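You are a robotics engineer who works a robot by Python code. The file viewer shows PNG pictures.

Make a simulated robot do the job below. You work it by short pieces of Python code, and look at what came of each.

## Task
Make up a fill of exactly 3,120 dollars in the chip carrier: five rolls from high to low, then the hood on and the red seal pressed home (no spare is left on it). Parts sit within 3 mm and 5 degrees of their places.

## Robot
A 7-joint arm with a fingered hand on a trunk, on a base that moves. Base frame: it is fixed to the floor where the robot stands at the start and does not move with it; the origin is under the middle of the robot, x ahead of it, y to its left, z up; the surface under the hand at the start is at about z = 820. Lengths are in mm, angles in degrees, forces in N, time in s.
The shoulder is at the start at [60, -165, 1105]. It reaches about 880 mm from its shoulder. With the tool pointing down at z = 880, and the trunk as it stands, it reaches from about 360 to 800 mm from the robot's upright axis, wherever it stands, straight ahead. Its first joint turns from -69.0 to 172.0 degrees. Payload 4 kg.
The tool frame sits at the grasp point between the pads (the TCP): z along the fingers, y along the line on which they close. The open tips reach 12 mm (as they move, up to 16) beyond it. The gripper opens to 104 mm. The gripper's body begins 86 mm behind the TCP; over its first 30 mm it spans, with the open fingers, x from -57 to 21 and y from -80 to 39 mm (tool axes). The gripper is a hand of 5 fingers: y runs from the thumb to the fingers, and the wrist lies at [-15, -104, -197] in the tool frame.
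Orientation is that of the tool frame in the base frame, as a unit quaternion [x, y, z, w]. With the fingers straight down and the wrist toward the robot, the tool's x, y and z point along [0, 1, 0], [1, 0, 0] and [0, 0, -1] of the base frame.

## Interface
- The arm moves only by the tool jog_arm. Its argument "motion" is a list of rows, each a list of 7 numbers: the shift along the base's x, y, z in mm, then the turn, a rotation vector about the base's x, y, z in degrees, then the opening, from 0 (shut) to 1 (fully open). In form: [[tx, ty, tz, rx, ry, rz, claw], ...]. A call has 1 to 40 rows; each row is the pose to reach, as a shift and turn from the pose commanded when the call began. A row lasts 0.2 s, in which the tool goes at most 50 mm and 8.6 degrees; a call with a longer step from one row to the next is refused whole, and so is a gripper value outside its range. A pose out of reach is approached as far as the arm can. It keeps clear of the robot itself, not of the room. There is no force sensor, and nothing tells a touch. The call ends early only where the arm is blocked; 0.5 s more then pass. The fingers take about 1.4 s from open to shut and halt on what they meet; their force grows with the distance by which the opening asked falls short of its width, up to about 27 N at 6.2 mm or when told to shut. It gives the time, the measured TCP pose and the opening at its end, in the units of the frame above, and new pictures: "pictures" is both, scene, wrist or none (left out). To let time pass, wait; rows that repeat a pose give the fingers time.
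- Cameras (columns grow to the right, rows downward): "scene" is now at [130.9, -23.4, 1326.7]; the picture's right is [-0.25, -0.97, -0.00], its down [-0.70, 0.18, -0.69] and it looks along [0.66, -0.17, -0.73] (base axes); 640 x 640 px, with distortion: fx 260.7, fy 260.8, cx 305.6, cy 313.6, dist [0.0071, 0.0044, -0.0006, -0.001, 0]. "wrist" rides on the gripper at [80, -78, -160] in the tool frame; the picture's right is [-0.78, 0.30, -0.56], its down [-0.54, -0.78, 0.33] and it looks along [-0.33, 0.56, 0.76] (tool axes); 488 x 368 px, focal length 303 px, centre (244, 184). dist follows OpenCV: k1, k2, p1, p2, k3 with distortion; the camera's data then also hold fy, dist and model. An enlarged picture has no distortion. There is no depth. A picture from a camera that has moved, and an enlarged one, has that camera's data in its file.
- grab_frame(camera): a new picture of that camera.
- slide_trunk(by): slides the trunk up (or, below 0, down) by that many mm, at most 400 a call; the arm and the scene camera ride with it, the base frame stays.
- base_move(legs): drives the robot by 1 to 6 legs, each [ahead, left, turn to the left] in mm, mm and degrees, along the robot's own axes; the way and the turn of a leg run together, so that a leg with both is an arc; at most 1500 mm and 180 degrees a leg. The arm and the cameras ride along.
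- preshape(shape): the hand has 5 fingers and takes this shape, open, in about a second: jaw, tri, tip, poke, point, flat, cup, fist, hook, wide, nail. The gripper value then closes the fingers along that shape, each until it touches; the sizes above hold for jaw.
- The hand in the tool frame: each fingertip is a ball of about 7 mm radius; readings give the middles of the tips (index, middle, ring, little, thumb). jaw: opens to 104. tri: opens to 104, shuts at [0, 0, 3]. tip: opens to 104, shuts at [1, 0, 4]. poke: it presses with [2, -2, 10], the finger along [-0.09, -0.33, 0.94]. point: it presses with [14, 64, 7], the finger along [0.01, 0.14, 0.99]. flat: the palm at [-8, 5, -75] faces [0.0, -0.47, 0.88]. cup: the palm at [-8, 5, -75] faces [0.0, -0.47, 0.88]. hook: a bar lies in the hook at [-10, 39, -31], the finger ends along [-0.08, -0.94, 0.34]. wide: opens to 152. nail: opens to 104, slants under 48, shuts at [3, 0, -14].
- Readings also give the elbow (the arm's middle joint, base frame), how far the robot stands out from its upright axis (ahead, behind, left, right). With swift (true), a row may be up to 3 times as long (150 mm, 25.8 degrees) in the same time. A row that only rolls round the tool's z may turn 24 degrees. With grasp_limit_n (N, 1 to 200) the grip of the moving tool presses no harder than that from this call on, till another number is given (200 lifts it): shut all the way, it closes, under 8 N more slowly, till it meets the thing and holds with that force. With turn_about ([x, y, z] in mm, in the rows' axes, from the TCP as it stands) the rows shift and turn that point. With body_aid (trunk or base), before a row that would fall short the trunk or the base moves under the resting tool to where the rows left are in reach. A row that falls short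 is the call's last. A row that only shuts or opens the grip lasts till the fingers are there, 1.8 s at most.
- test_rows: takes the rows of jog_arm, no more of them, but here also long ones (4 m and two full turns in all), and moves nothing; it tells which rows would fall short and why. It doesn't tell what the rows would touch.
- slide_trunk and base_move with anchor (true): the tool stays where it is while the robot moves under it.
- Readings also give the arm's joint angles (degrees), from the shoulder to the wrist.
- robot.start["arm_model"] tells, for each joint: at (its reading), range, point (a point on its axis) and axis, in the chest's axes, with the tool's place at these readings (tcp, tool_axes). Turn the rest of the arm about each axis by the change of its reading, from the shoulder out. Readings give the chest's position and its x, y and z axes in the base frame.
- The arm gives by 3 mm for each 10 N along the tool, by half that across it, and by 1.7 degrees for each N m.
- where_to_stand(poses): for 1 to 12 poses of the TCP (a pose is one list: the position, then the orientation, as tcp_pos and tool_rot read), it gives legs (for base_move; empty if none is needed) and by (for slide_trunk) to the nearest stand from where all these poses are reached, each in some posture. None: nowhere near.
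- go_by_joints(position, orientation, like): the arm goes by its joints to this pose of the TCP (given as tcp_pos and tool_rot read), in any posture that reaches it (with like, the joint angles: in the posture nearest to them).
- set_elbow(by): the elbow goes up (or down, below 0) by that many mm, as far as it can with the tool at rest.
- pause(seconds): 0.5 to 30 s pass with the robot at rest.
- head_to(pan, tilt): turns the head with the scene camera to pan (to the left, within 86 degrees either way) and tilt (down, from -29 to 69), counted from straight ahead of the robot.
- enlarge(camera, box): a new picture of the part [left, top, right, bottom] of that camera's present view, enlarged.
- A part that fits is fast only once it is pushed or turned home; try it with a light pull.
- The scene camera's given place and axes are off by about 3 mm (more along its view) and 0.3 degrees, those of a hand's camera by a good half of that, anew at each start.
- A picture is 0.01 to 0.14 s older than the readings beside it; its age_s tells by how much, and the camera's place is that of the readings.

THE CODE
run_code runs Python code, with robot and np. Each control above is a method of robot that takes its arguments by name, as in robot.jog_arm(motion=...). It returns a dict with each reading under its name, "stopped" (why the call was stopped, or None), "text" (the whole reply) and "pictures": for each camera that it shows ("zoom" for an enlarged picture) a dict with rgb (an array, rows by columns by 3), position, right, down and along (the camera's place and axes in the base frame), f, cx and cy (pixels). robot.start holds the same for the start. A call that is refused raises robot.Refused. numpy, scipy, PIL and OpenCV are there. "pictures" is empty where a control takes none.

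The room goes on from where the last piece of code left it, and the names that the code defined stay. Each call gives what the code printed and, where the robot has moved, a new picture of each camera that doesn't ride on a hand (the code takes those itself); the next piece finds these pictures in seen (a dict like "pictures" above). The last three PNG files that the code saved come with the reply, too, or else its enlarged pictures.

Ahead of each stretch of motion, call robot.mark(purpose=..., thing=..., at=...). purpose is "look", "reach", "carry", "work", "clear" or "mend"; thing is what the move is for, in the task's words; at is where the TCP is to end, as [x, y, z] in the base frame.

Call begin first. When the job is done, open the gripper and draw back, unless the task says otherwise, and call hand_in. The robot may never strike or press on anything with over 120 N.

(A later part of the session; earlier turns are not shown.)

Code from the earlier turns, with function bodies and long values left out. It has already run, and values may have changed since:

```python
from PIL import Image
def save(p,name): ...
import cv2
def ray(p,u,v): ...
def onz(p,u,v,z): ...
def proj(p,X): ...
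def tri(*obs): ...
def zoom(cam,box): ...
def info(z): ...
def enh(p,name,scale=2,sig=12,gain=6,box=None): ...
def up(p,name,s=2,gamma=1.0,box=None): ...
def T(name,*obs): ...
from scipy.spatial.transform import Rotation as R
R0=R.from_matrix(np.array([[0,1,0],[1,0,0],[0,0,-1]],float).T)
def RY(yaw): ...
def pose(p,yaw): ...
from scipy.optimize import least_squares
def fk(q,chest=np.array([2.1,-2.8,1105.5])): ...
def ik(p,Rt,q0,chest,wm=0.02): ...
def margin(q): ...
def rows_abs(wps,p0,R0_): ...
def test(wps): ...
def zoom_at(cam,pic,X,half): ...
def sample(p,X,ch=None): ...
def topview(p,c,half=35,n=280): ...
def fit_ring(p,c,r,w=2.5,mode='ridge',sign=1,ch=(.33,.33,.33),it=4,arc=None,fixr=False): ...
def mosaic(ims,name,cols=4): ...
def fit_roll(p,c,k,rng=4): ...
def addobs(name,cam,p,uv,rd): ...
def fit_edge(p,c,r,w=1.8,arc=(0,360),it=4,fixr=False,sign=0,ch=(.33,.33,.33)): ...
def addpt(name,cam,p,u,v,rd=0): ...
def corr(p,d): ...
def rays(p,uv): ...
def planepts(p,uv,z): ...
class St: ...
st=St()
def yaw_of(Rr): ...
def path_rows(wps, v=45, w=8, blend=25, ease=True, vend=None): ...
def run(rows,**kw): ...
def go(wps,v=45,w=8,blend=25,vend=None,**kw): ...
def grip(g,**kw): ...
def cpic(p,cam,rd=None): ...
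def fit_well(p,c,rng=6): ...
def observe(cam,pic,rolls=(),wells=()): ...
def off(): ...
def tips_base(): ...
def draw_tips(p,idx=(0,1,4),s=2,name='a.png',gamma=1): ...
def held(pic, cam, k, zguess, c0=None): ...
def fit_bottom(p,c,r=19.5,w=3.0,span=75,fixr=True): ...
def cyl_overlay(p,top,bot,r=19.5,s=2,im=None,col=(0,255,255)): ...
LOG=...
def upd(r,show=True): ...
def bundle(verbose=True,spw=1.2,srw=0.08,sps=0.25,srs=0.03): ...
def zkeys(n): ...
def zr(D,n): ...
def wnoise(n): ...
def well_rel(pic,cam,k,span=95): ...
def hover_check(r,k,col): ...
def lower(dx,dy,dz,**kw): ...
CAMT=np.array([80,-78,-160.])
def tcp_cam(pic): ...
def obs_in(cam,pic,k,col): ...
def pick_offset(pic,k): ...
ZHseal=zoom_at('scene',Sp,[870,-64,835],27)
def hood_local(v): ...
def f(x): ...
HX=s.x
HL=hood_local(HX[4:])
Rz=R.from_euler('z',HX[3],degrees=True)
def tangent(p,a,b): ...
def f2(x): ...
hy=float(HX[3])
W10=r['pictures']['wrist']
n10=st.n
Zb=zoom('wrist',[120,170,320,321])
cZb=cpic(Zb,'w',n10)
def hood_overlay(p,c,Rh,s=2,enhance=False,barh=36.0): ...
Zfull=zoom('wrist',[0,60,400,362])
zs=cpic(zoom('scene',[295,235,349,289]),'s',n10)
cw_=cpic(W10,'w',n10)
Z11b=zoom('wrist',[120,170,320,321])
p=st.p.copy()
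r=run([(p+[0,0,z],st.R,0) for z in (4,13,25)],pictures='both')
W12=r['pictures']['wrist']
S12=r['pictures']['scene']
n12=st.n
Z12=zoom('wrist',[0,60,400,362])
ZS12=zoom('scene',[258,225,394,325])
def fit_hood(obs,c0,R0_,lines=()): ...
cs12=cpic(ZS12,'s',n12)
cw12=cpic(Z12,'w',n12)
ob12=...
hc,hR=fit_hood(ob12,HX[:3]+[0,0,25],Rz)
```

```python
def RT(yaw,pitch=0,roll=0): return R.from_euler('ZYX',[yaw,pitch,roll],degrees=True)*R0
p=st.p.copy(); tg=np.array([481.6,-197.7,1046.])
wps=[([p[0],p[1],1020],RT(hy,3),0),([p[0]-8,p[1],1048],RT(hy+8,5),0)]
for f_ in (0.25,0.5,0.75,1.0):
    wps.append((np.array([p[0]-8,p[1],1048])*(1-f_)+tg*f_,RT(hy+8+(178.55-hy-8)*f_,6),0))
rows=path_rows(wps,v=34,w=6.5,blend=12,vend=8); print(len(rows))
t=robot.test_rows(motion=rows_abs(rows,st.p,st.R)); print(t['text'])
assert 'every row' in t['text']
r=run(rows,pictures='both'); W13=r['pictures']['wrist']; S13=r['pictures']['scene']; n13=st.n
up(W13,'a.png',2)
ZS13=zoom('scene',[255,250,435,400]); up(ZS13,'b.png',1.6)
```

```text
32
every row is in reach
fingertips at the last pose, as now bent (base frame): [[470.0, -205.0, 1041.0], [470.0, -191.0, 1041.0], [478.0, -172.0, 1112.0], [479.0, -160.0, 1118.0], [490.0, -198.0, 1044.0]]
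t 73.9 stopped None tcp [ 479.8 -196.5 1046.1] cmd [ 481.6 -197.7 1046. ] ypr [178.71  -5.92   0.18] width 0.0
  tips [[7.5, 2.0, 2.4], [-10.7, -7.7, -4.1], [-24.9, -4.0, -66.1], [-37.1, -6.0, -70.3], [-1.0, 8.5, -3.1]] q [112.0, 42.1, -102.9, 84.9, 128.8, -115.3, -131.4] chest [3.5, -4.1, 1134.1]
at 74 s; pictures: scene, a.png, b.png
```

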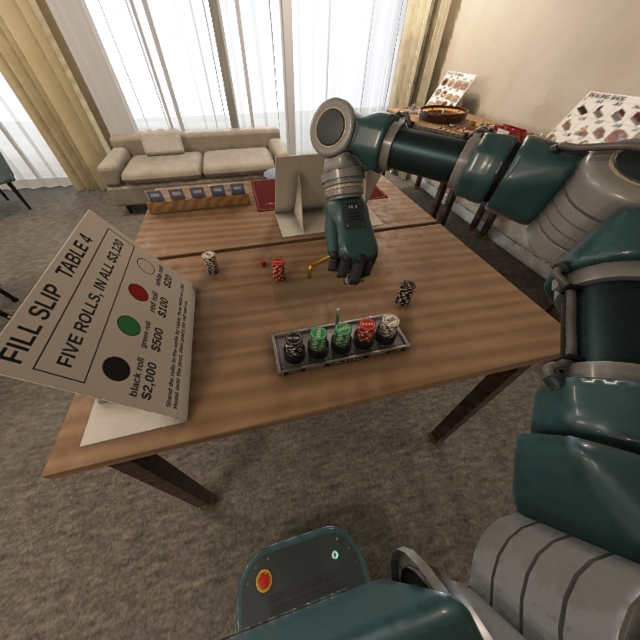

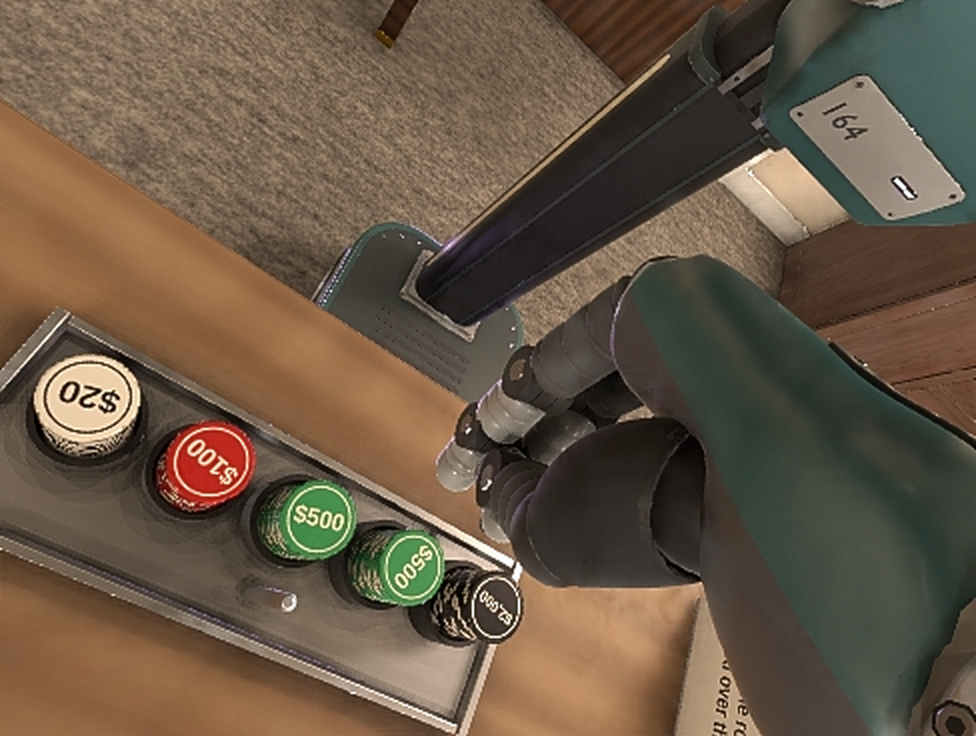

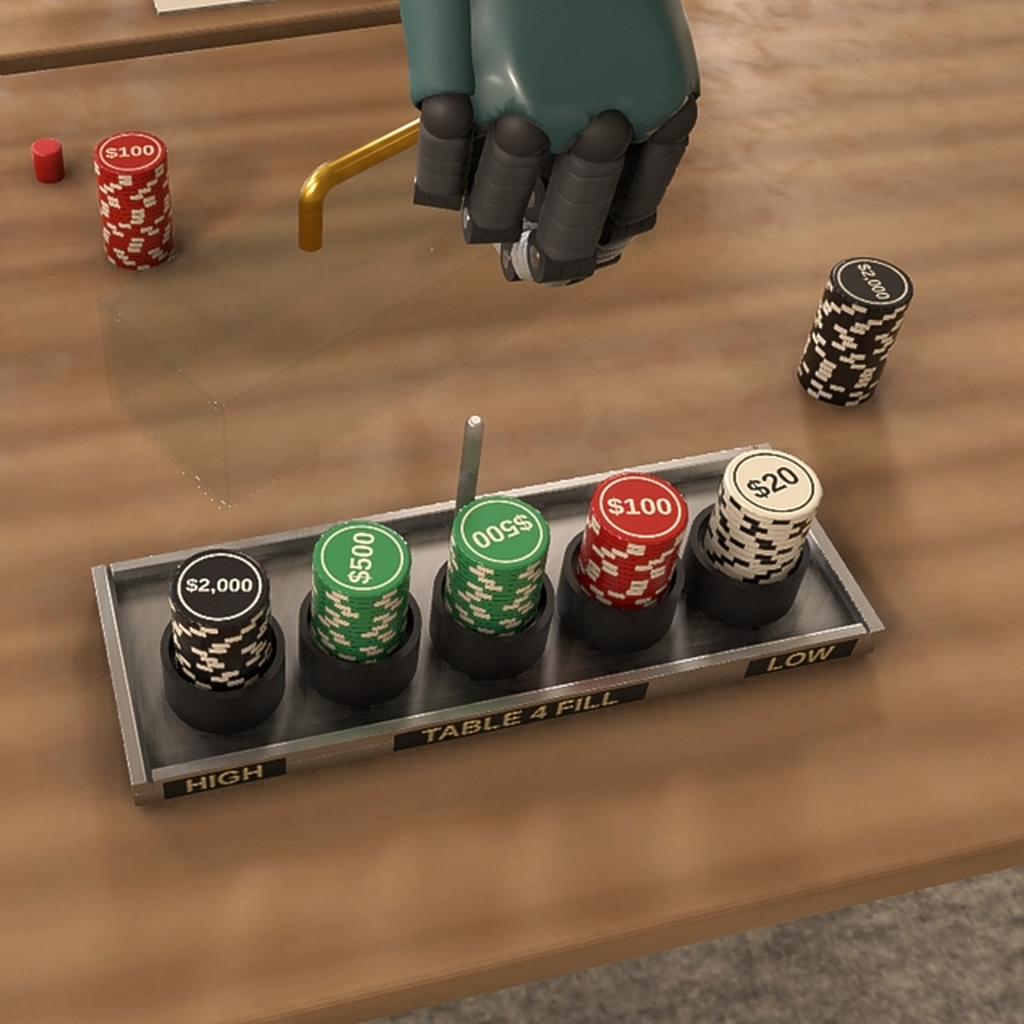

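```python
observe('scene',S13,['rf','bf','wf'],[]); 
for k,cn in zip(range(1,6),'bggrw'): obs_in('scene',S13,k,cn)
for k,cn in zip(range(1,6),'bggrw'): obs_in('wrist',W13,k,cn)
bundle(1)
ZS13b=zoom('scene',[262,240,378,356]); enh(ZS13b,'a.png',1.8,gain=6)
ZS13s=zoom_at('scene',S13,[870,-64,835],27); mosaic([ZHseal['rgb'],ZS13s['rgb']],'b.png',2)
```

```text
s rf [ 789.51 -102.16  888.38] d [-0.12 -0.07  0.  ] 15.74 1.0
s bf [ 595.27 -429.23  888.38] d [-0.02 -0.03  0.  ] 15.74 1.0
s wf [881.83 101.92 888.38] d [0.09 0.02 0.  ] 15.72 1.0
scene in 1 [484.23 -83.59 900.41] d [ 0.01 -0.04  0.  ] 15.73 1.0 by size [484.39 -83.61 900.19]
scene in 2 [ 484.22 -141.01  900.41] d [-0.18 -0.12  0.  ] 15.74 1.0 by size [ 484.16 -140.99  900.49]
scene in 3 [ 483.31 -198.63  900.41] d [-0.06 -0.05  0.  ] 15.72 1.0 by size [ 483.53 -198.74  900.11]
scene in 4 [ 481.35 -257.3   900.41] d [ 0.01 -0.01  0.  ] 15.73 1.0 by size [ 481.5  -257.41  900.21]
scene in 5 [ 479.83 -315.66  900.41] d [-0.08  0.    0.  ] 15.73 1.0 by size [ 479.9  -315.72  900.3 ]
wrist in 1 [487.17 -83.71 900.41] d [ 2.95 -0.17  0.  ] 15.75 1.0 by size [487.22 -83.92 900.73]
wrist in 2 [ 487.24 -141.15  900.41] d [ 2.84 -0.26  0.  ] 15.75 1.0 by size [ 487.3  -141.3   900.75]
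wrist in 3 [ 486.19 -198.91  900.41] d [ 2.82 -0.34  0.  ] 15.75 1.0 by size [ 486.24 -199.    900.74]
wrist in 4 [ 484.21 -257.62  900.41] d [ 2.87 -0.33  0.  ] 15.74 1.0 by size [ 484.24 -257.64  900.59]
wrist in 5 [ 482.77 -315.99  900.41] d [ 2.85 -0.33  0.  ] 15.74 1.0 by size [ 482.8  -315.96  900.6 ]
cost 76.9 [(2.4, ['cs']), (2.3, ['cs', 'n_s2', 'wello_5']), (2.2, ['n_w0']), (2.2, ['cw'])]
cs [-0.65 -2.76  3.14 -0.16 -0.23 -0.04] +- [0.82 1.2  1.49 0.04 0.06 0.06]
cw [-0.13 -1.16  1.92 -0.14 -0.08 -0.07] +- [1.   0.73 1.36 0.07 0.06 0.07]
zroll [888.3] +- [1.68]
rring [15.74] +- [0.03]
zwell [860.11] +- [1.68]
rwell [25.44] +- [0.04]
wello_1 [485.67 -83.58] +- [0.58 0.57]
wello_2 [ 484.63 -141.5 ] +- [0.57 0.56]
wello_3 [ 483.55 -199.47] +- [0.57 0.56]
wello_4 [ 482.56 -257.44] +- [0.58 0.57]
wello_5 [ 481.56 -315.4 ] +- [0.6  0.59]
pt_post [ 525.27 -200.08  922.4 ] +- [0.69 0.64 1.77]
n_w32 true-meas [-0.07 -1.11 -0.55] true-cmd [-2.77 -0.91 -1.25]
n_w34 true-meas [ 0.33  0.36 -0.3 ] true-cmd [-1.27  0.46  0.1 ]
n_w35 true-meas [-0.85  0.07 -0.14] true-cmd [-2.65  1.27 -0.04]
at 74 s; pictures: a.png, b.png
```

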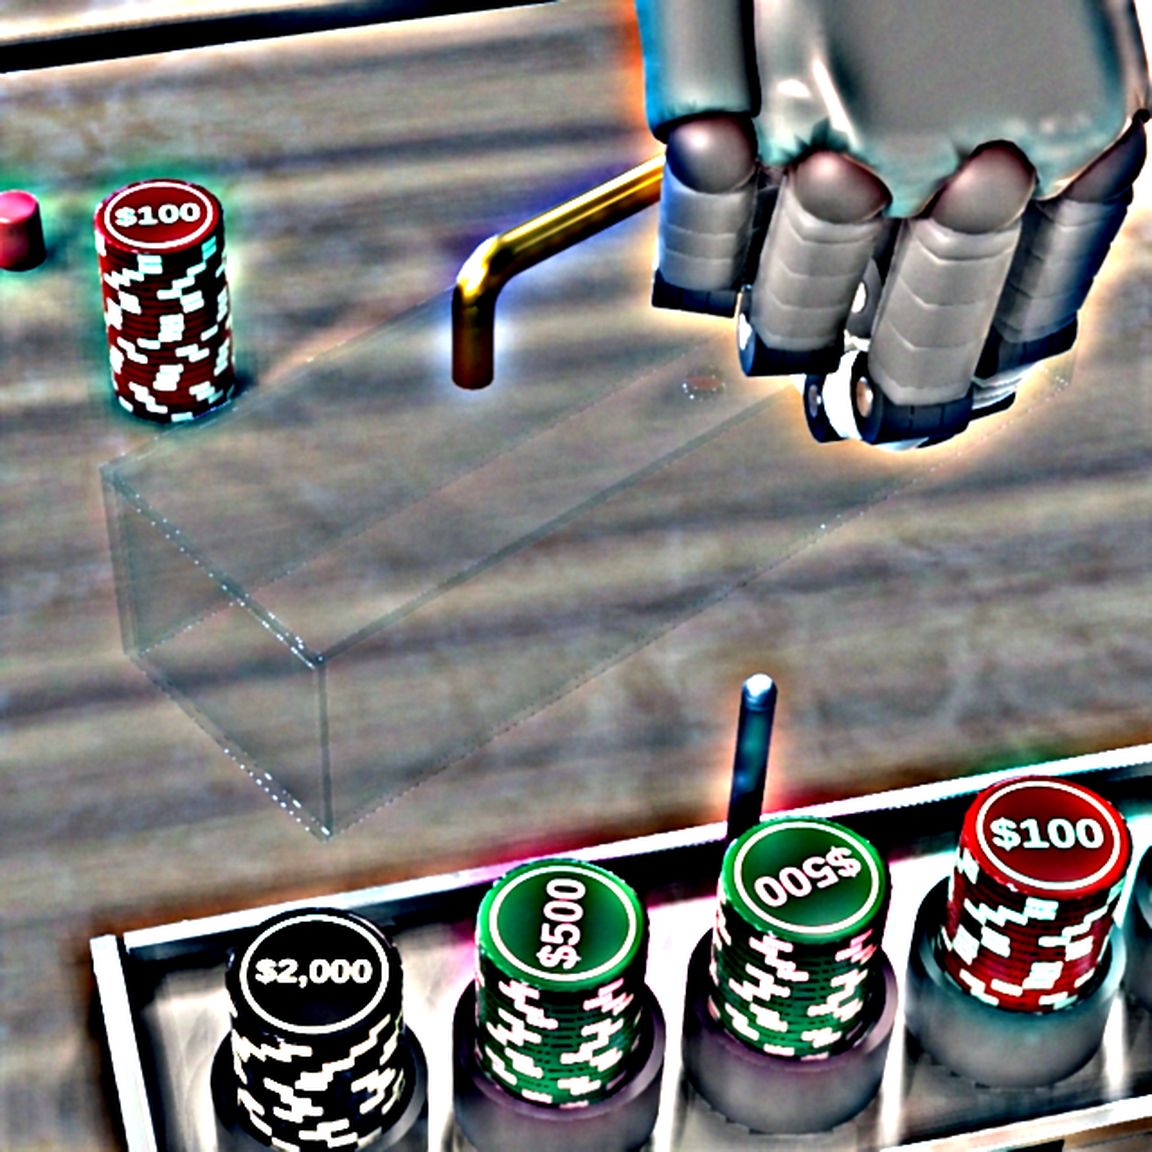

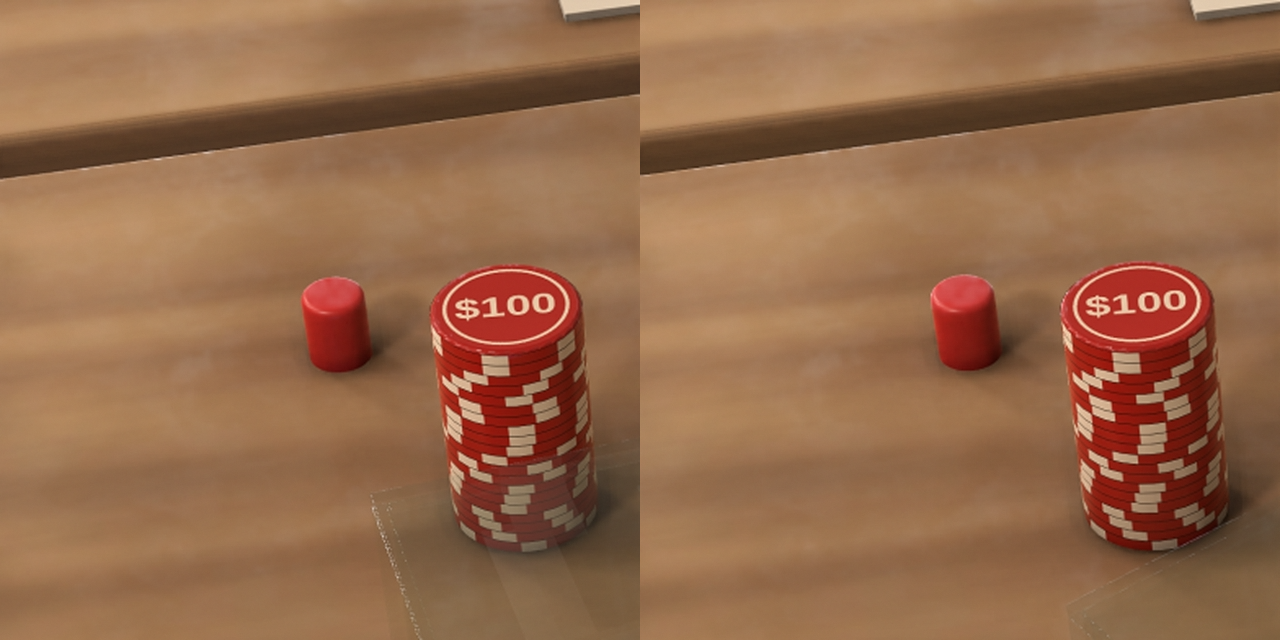

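```python
c13=cpic(ZS13b,'s',n13)
ob13=[(n,c13,u/1.8,v/1.8) for n,u,v in [('tFL',99,467),('tNL',320,664),('bNL',328,840),('bFL',124,651),('hole',703,386),('fL',473,376)]]
ln=[(('bNL','bNR'),c13,823/1.8,528/1.8),(('bNL','bNR'),c13,918/1.8,476/1.8),(('tFL','tFR'),c13,440/1.8,292/1.8)]
def f(x):
    Rh=R.from_euler('z',x[2],degrees=True); c=np.r_[x[:2],HX[2]]; out=[]
    for n,p,u,v in ob13:
        X=Rh.apply(HL[n])+c; o,d=ray(p,u,v); e=X-o; out.append(e-d*(e@d))
    for (a_,b_),p,u,v in ln:
        A=Rh.apply(HL[a_])+c; B=Rh.apply(HL[b_])+c; o,d=ray(p,u,v); n=np.cross(B-A,d); n/=np.linalg.norm(n); out.append([(A-o)@n,0,0])
    return np.concatenate(out)
s=least_squares(f,[690,-210,30]); print(s.x,np.linalg.norm(s.fun.reshape(-1,3),axis=1)); H2=s.x
hc2=np.r_[H2[:2],HX[2]]; hR2=R.from_euler('z',H2[2],degrees=True)
Image.fromarray(hood_overlay(c13,hc2,hR2,s=1.8,enhance=True)).save('a.png')
robot.mark(purpose='mend',thing='hood',at=[float(hc2[0]),float(hc2[1]),875])
r=robot.preshape(shape='wide'); upd(r); st.g=1.0
```

```text
[ 694.39 -223.11   25.62] [0.57 0.93 0.56 0.04 1.58 0.86 1.48 0.38 0.19]
t 74.8 stopped None tcp [ 479.6 -196.3 1046. ] cmd [ 481.6 -197.7 1046. ] ypr [178.71  -5.92   0.18] width 145.4
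  tips [[8.6, 77.6, -10.7], [-10.7, 80.4, -11.2], [-29.8, 76.0, -11.9], [-45.8, 63.6, -24.7], [-0.8, -79.4, -11.3]] q [112.0, 42.1, -102.9, 84.9, 128.8, -115.3, -131.4] chest [3.4, -4.0, 1134.1]
at 75 s; pictures: scene, a.png
```

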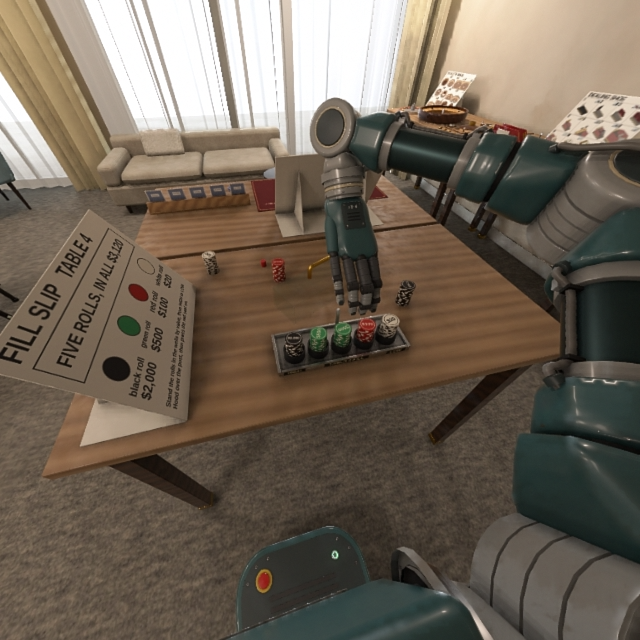

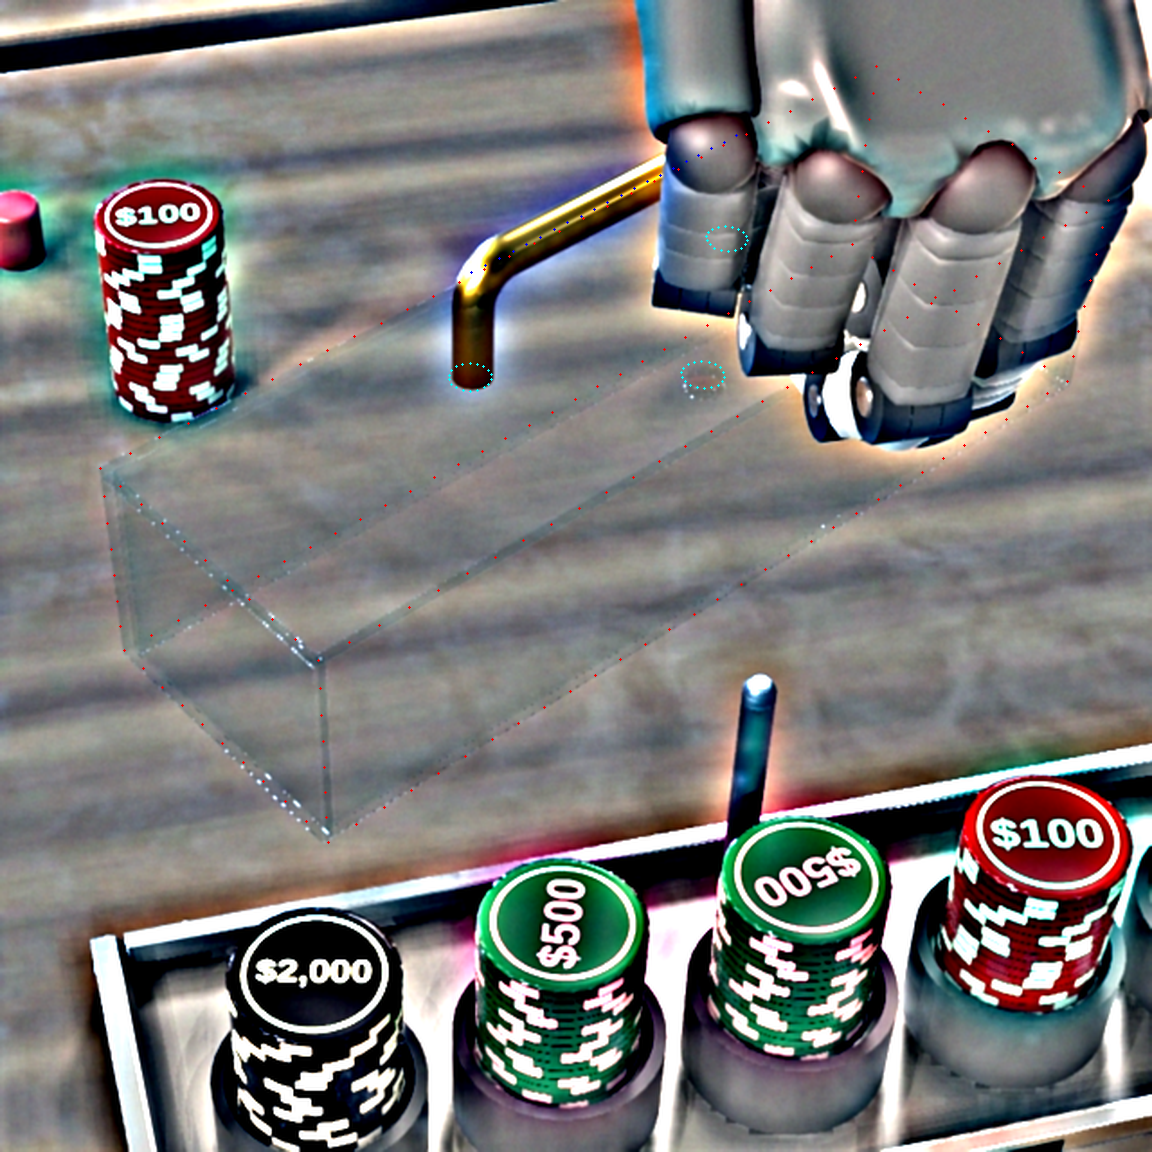

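```python
y2=float(H2[2])
g=hc2[:2]+RY(y2).apply([3,1.0,0])[:2]+[2.3,-0.8]
p=st.p.copy()
wps=[(p*0.67+0.33*np.r_[g,985],RT(128,4),0.95),(p*0.33+0.67*np.r_[g,985],RT(77,2),0.9),(np.r_[g,975],RT(y2,0),0.85),(np.r_[g,905],RT(y2,0),0.82)]
rows=path_rows(wps,v=45,w=8.2,blend=14); print(len(rows))
t=robot.test_rows(motion=rows_abs(rows,st.p,st.R)); print(t['text']); assert 'every row' in t['text']
r=run(rows,pictures='both'); W14=r['pictures']['wrist']; S14=r['pictures']['scene']; n14=st.n
observe('wrist',W14,['rf'],[]); bundle(0)
Image.fromarray(hood_overlay(cpic(W14,'w',n14),hc2,hR2,s=2.4)).save('a.png')
z=zoom('scene',[280,215,370,305]); Image.fromarray(hood_overlay(cpic(z,'s'),hc2,hR2,s=1.5)).save('b.png')
```

```text
23
every row is in reach
fingertips at the last pose, as now bent (base frame): [[763.0, -179.0, 918.0], [771.0, -194.0, 918.0], [780.0, -209.0, 922.0], [780.0, -230.0, 939.0], [620.0, -255.0, 919.0]]
t 80.1 stopped None tcp [ 693.4 -217.8  906.4] cmd [ 696.3  -220.78  905.  ] ypr [25.48  0.04  0.16] width 125.5
  tips [[6.1, 68.2, -2.5], [-11.0, 70.2, -3.1], [-28.6, 69.4, -5.8], [-43.3, 63.8, -23.8], [-0.3, -68.5, -4.4]] q [105.7, 42.6, -123.4, 73.3, 109.4, -35.1, -2.0] chest [3.3, -2.9, 1134.9]
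w rf [ 789.96 -103.88  888.3 ] d [-0.67 -1.65  0.  ] 15.69 1.0
at 80 s; pictures: scene, a.png, b.png
```

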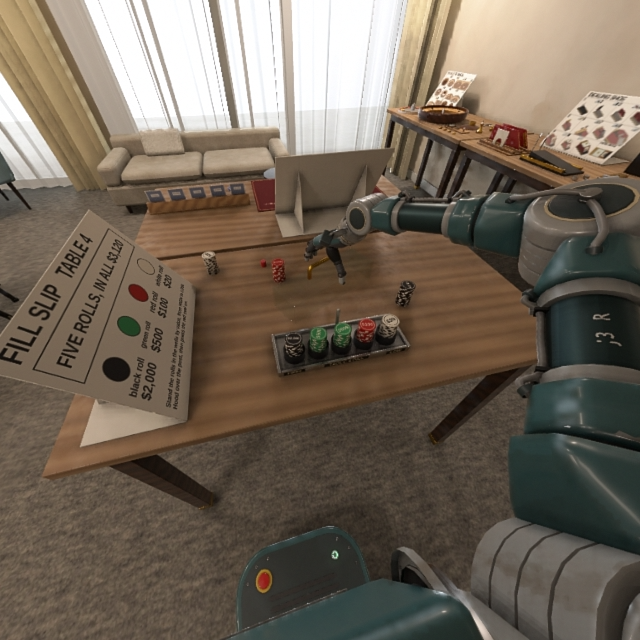

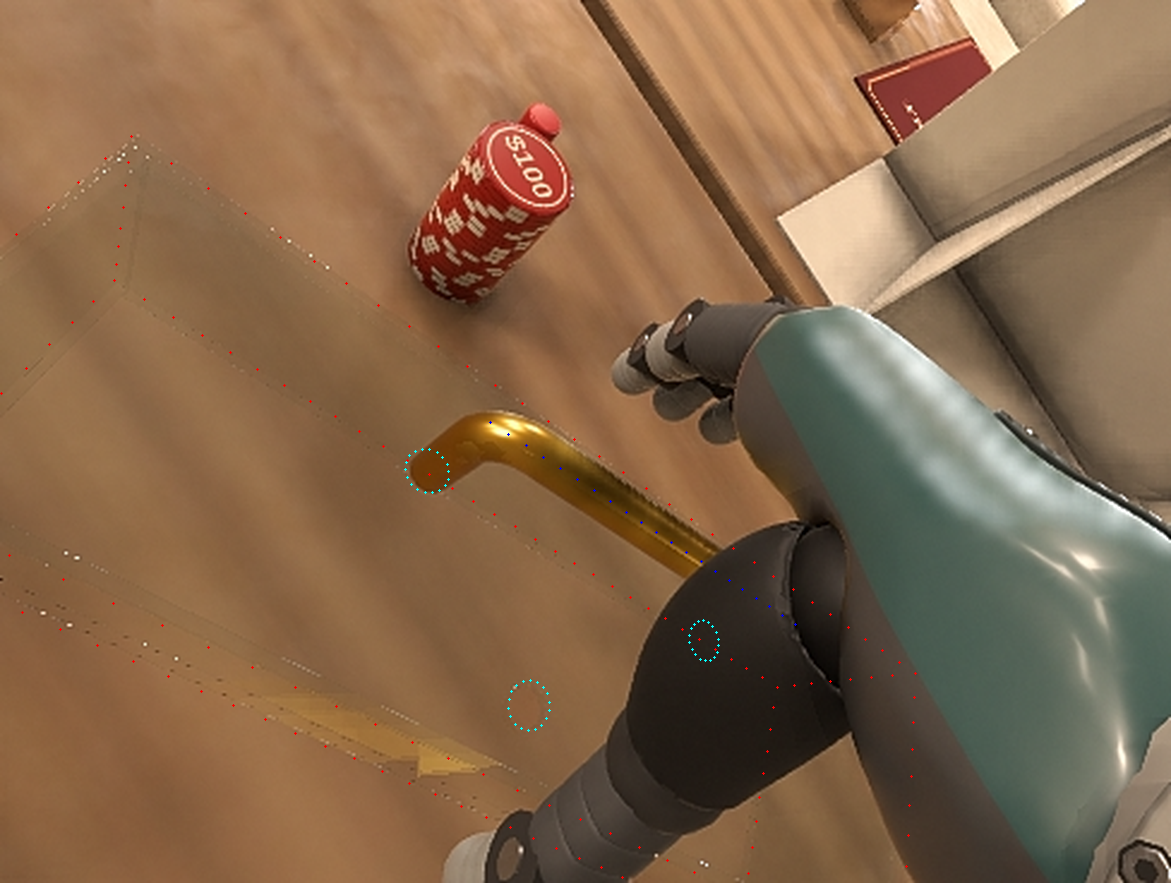

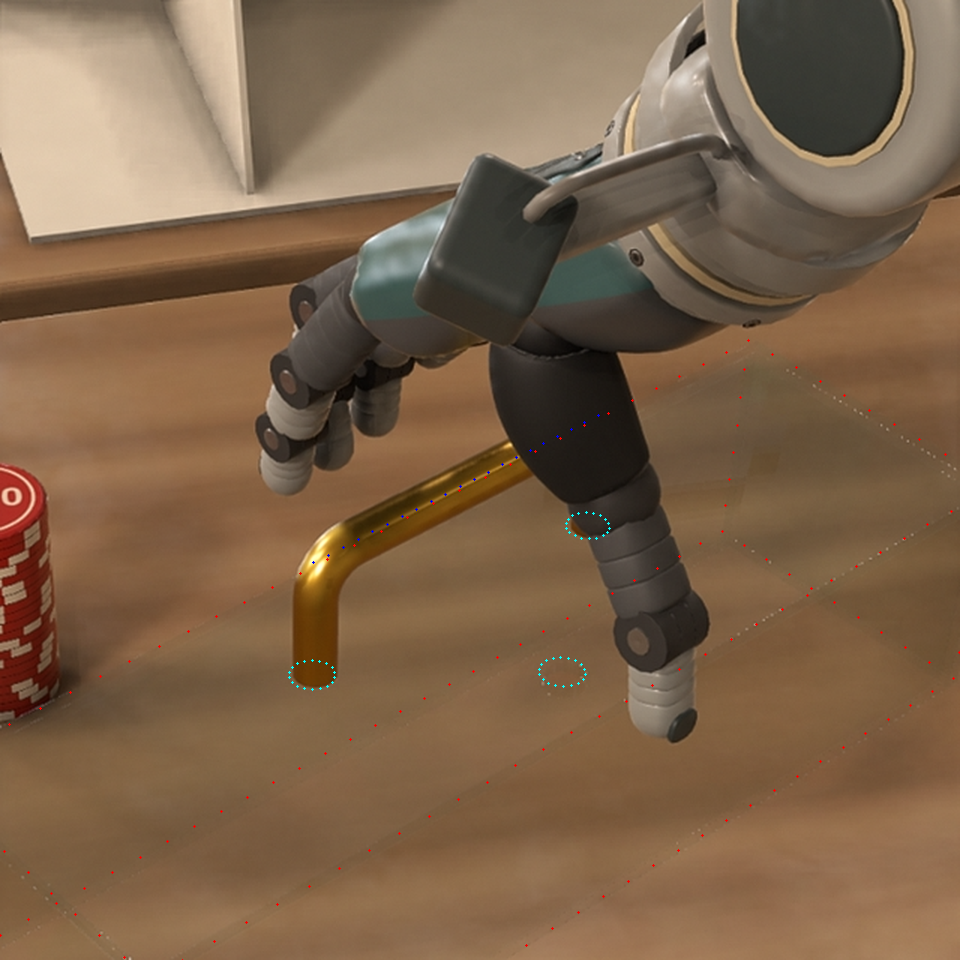

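```python
tt=LOG[n14][0]+wnoise(n14); print('true',tt,'hood centre in tool',st.mR.inv().apply(hc2+[0,0,69.8]-tt))
def bar_future(p,dz,s):
    im=hood_overlay(p,hc2+[0,0,dz],hR2,s=s)
    for off_ in (-6,6):
        for X in np.linspace(HL['fL'],HL['fR'],41)+[0,0,36]:
            Xw=hR2.apply(X)+hc2+[0,0,dz]; v=Xw-p['position']; n=np.cross(v,hR2.apply([0,1,0])); n/=np.linalg.norm(n)
            uv=proj(p,Xw+off_*n)[0]*s; cv2.circle(im,(int(uv[0]),int(uv[1])),2,(0,255,0),-1)
    return im
Image.fromarray(bar_future(cpic(W14,'w',n14),31,2.4)).save('a.png')
Image.fromarray(bar_future(cpic(z,'s'),31,1.5)).save('b.png')
```

```text
true [ 693.51 -216.6   906.83] hood centre in tool [-6.29 -2.02 12.83]
at 80 s; pictures: a.png, b.png
```

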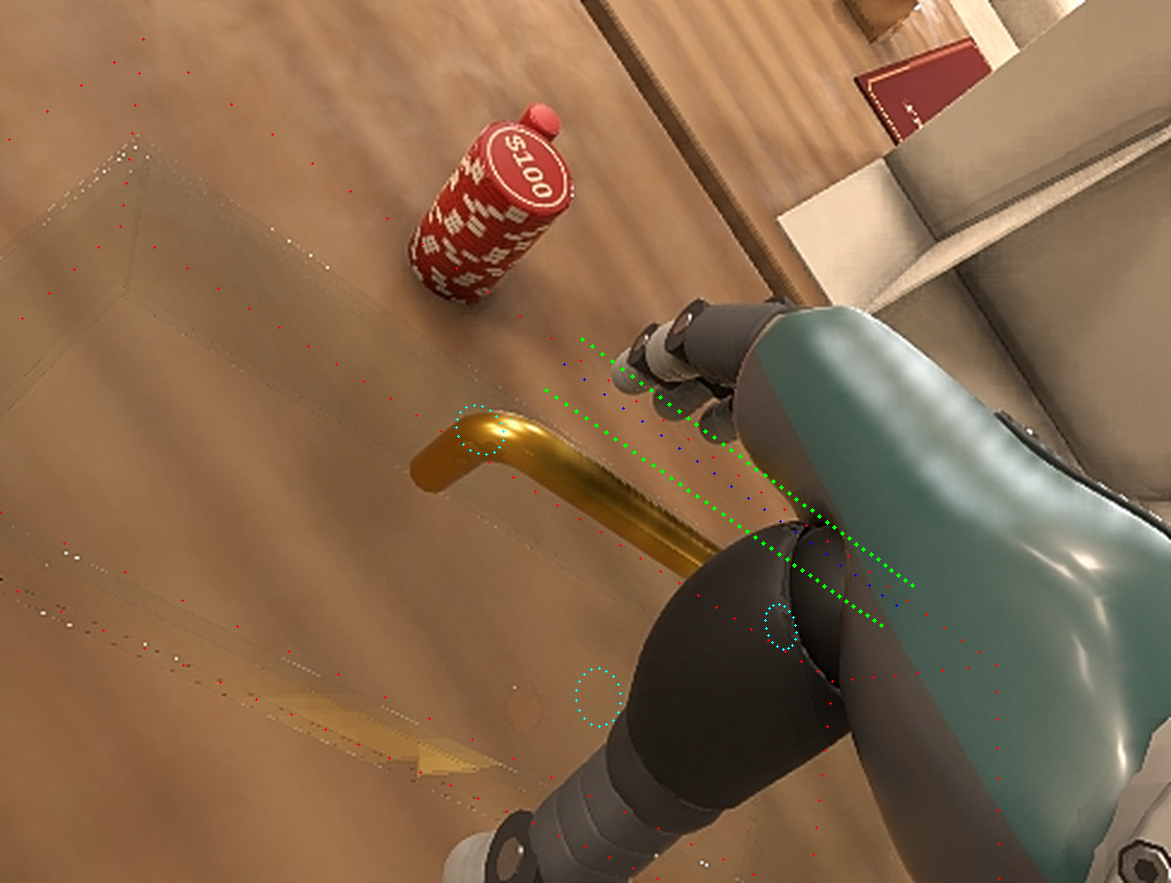

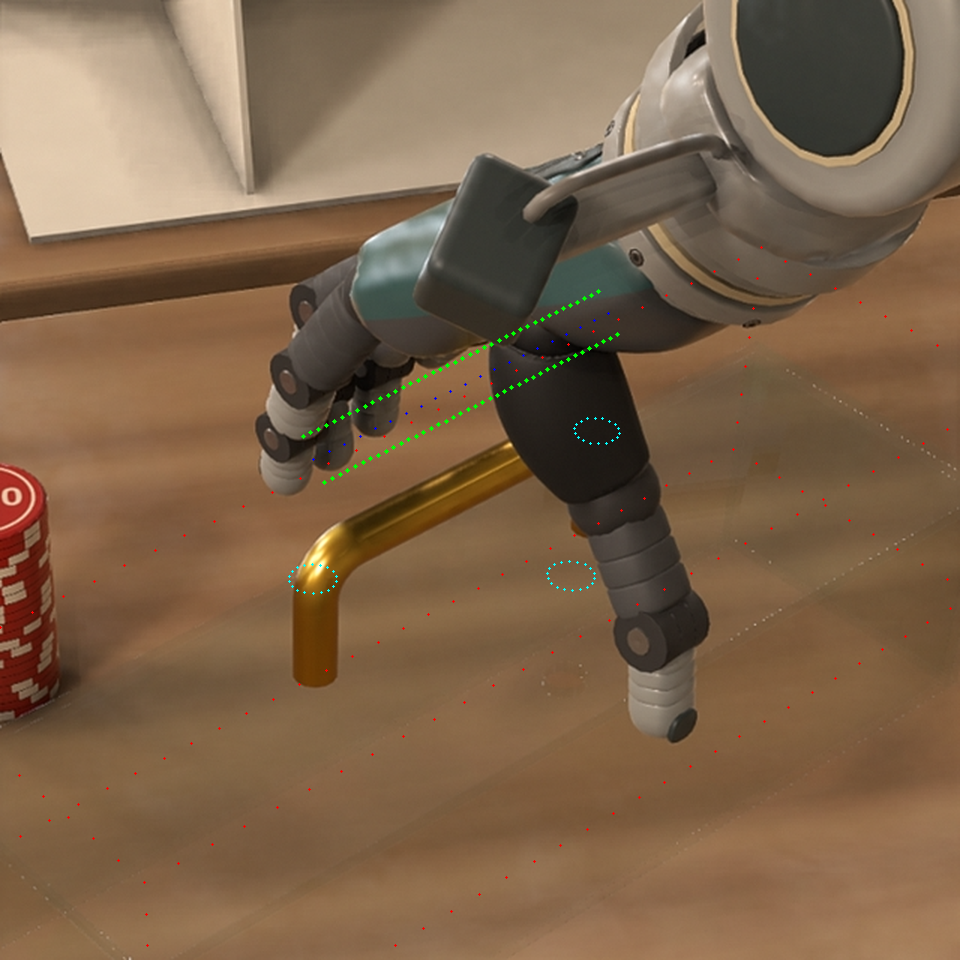

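```python
p=st.p+st.R.apply([-2.5,-0.7,0])
r=run([(p-[0,0,5],st.R,0.81),(p-[0,0,16],st.R,0.8),(p-[0,0,26],st.R,0.79),(p-[0,0,31.5],st.R,0.76)])
r=grip(0.0,grasp_limit_n=22,pictures='both'); W15=r['pictures']['wrist']; S15=r['pictures']['scene']; n15=st.n
observe('wrist',W15,['rf'],[]); bundle(0)
Image.fromarray(hood_overlay(cpic(W15,'w',n15),hc2,hR2,s=2.4)).save('a.png')
z=zoom('scene',[265,225,385,345]); Image.fromarray(hood_overlay(cpic(z,'s'),hc2,hR2,s=1.8,enhance=True)).save('b.png')
```

```text
t 81.3 stopped None tcp [ 694.8 -221.9  872.6] cmd [ 696.75 -223.33  873.5 ] ypr [25.48  0.04  0.16] width 115.0
  tips [[5.9, 59.8, 1.4], [-10.9, 63.0, 0.3], [-27.1, 65.5, -3.7], [-42.2, 60.9, -20.9], [0.3, -54.7, 1.6]] q [101.7, 42.6, -122.7, 71.9, 108.5, -32.5, -3.0] chest [3.3, -3.0, 1134.9]
t 83.6 stopped None tcp [ 695.4 -221.9  874.2] cmd [ 696.75 -223.33  873.5 ] ypr [26.09  0.1   0.06] width 86.3
  tips [[5.6, 50.1, 4.1], [-10.6, 47.9, 4.0], [-27.6, 47.5, 1.1], [-43.4, 48.7, -14.1], [0.8, -57.7, 1.3]] q [101.6, 42.4, -122.3, 71.5, 109.1, -33.2, -3.9] chest [3.3, -2.8, 1134.9]
w rf [ 790.9  -101.66  888.2 ] d [0.12 0.71 0.  ] 15.78 1.0
at 84 s; pictures: scene, a.png, b.png
```

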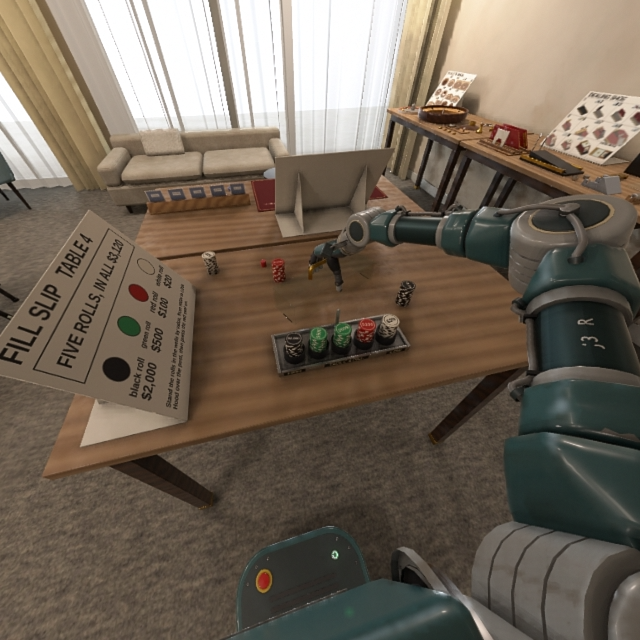

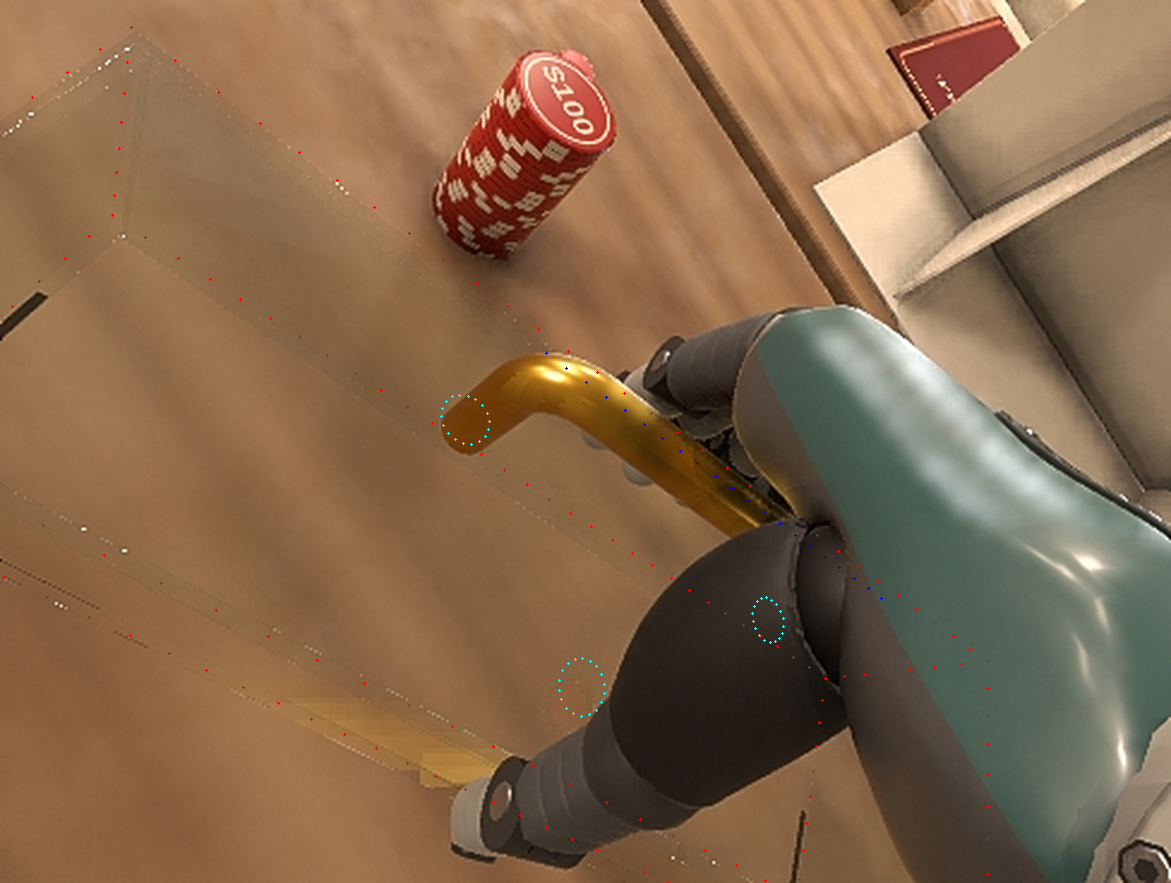

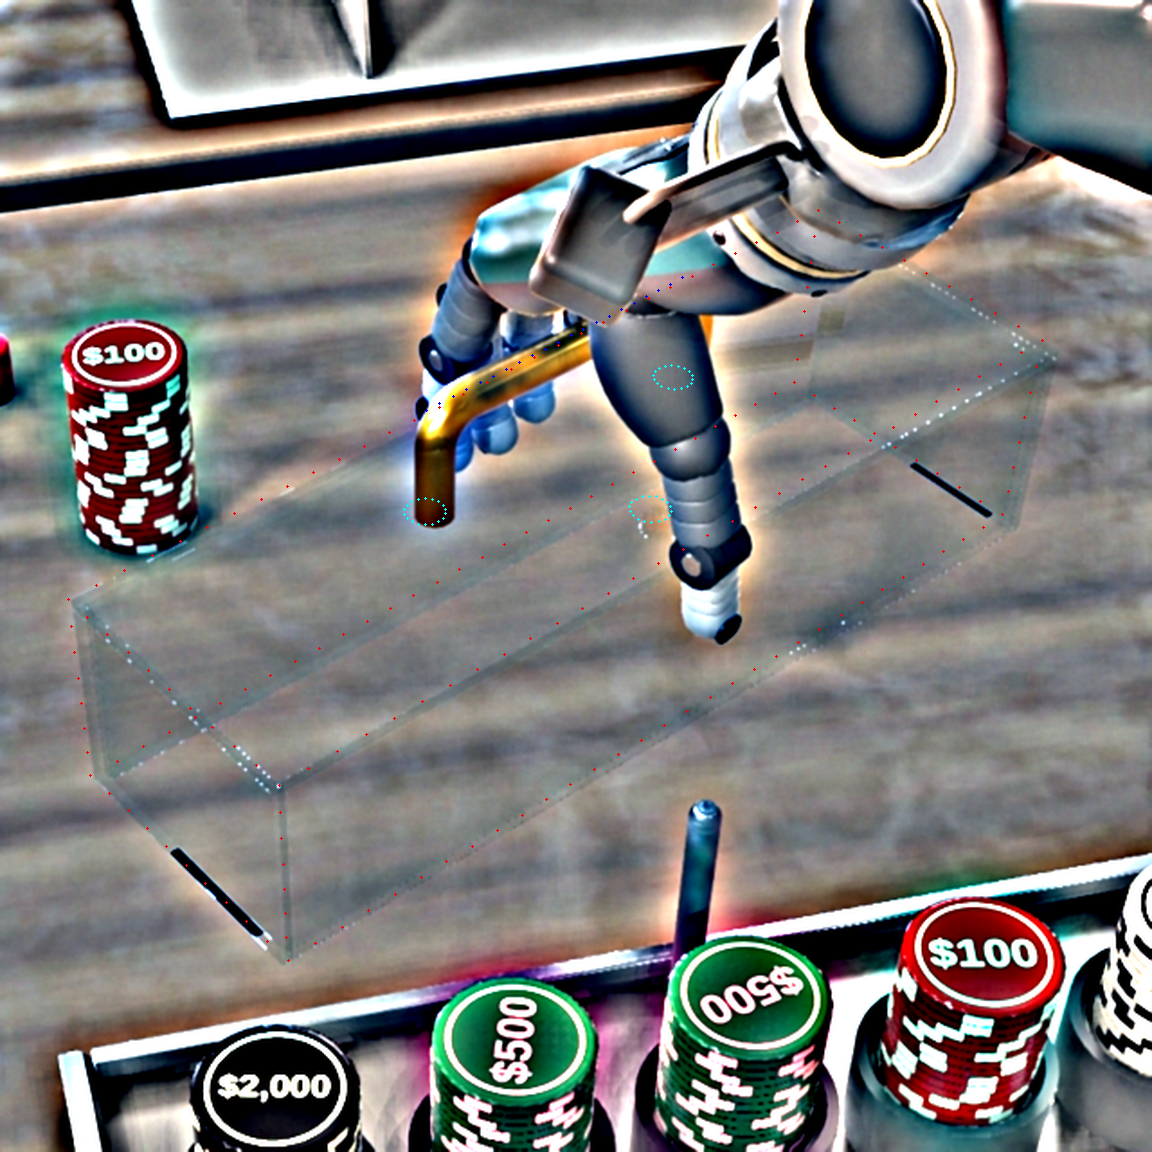

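```python
Z15=zoom('wrist',[0,0,400,302]); Z15b=zoom('wrist',[150,120,330,256])
robot.mark(purpose='carry',thing='hood',at=[495,-200,885])
p=st.p.copy()
r=run([(p+[0,0,z],st.R,0) for z in (3,9,16,20)],pictures='both'); W16=r['pictures']['wrist']; S16=r['pictures']['scene']; n16=st.n
observe('wrist',W16,['rf'],[]); observe('scene',S16,['rf'],[]); obs_in('scene',S16,1,'b'); obs_in('scene',S16,5,'w'); bundle(0)
Z16=zoom('wrist',[0,0,400,302]); Z16b=zoom('wrist',[150,120,330,256])
enh(W16,'a.png',2.5,gain=5)
ZS16=zoom('scene',[265,220,385,340]); enh(ZS16,'b.png',1.8)
mosaic([Z15b['rgb'],Z16b['rgb']],'c.png',2)
```

```text
t 84.9 stopped None tcp [ 694.5 -222.4  893.3] cmd [ 696.75 -223.33  893.5 ] ypr [25.58 -0.06  0.1 ] width 97.6
  tips [[5.6, 50.1, 4.1], [-11.0, 48.0, 5.0], [-26.5, 47.9, -0.2], [-42.2, 48.1, -14.3], [1.9, -57.3, 2.9]] q [104.9, 42.6, -124.1, 72.6, 110.3, -34.0, -3.3] chest [5.3, -2.6, 1133.5]
w rf [ 790.02 -102.83  888.25] d [-0.67 -0.48  0.  ] 15.64 1.0
s rf [ 790.64 -102.38  888.25] d [-0.05 -0.03  0.  ] 15.74 1.0
scene in 1 [485.31 -83.79 900.25] d [ 0.01 -0.01  0.  ] 15.73 1.0 by size [485.43 -83.81 900.08]
scene in 5 [ 480.92 -315.92  900.25] d [-0.04 -0.02  0.  ] 15.74 1.0 by size [ 480.77 -315.8   900.43]
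at 85 s; pictures: scene, a.png, b.png, c.png
```

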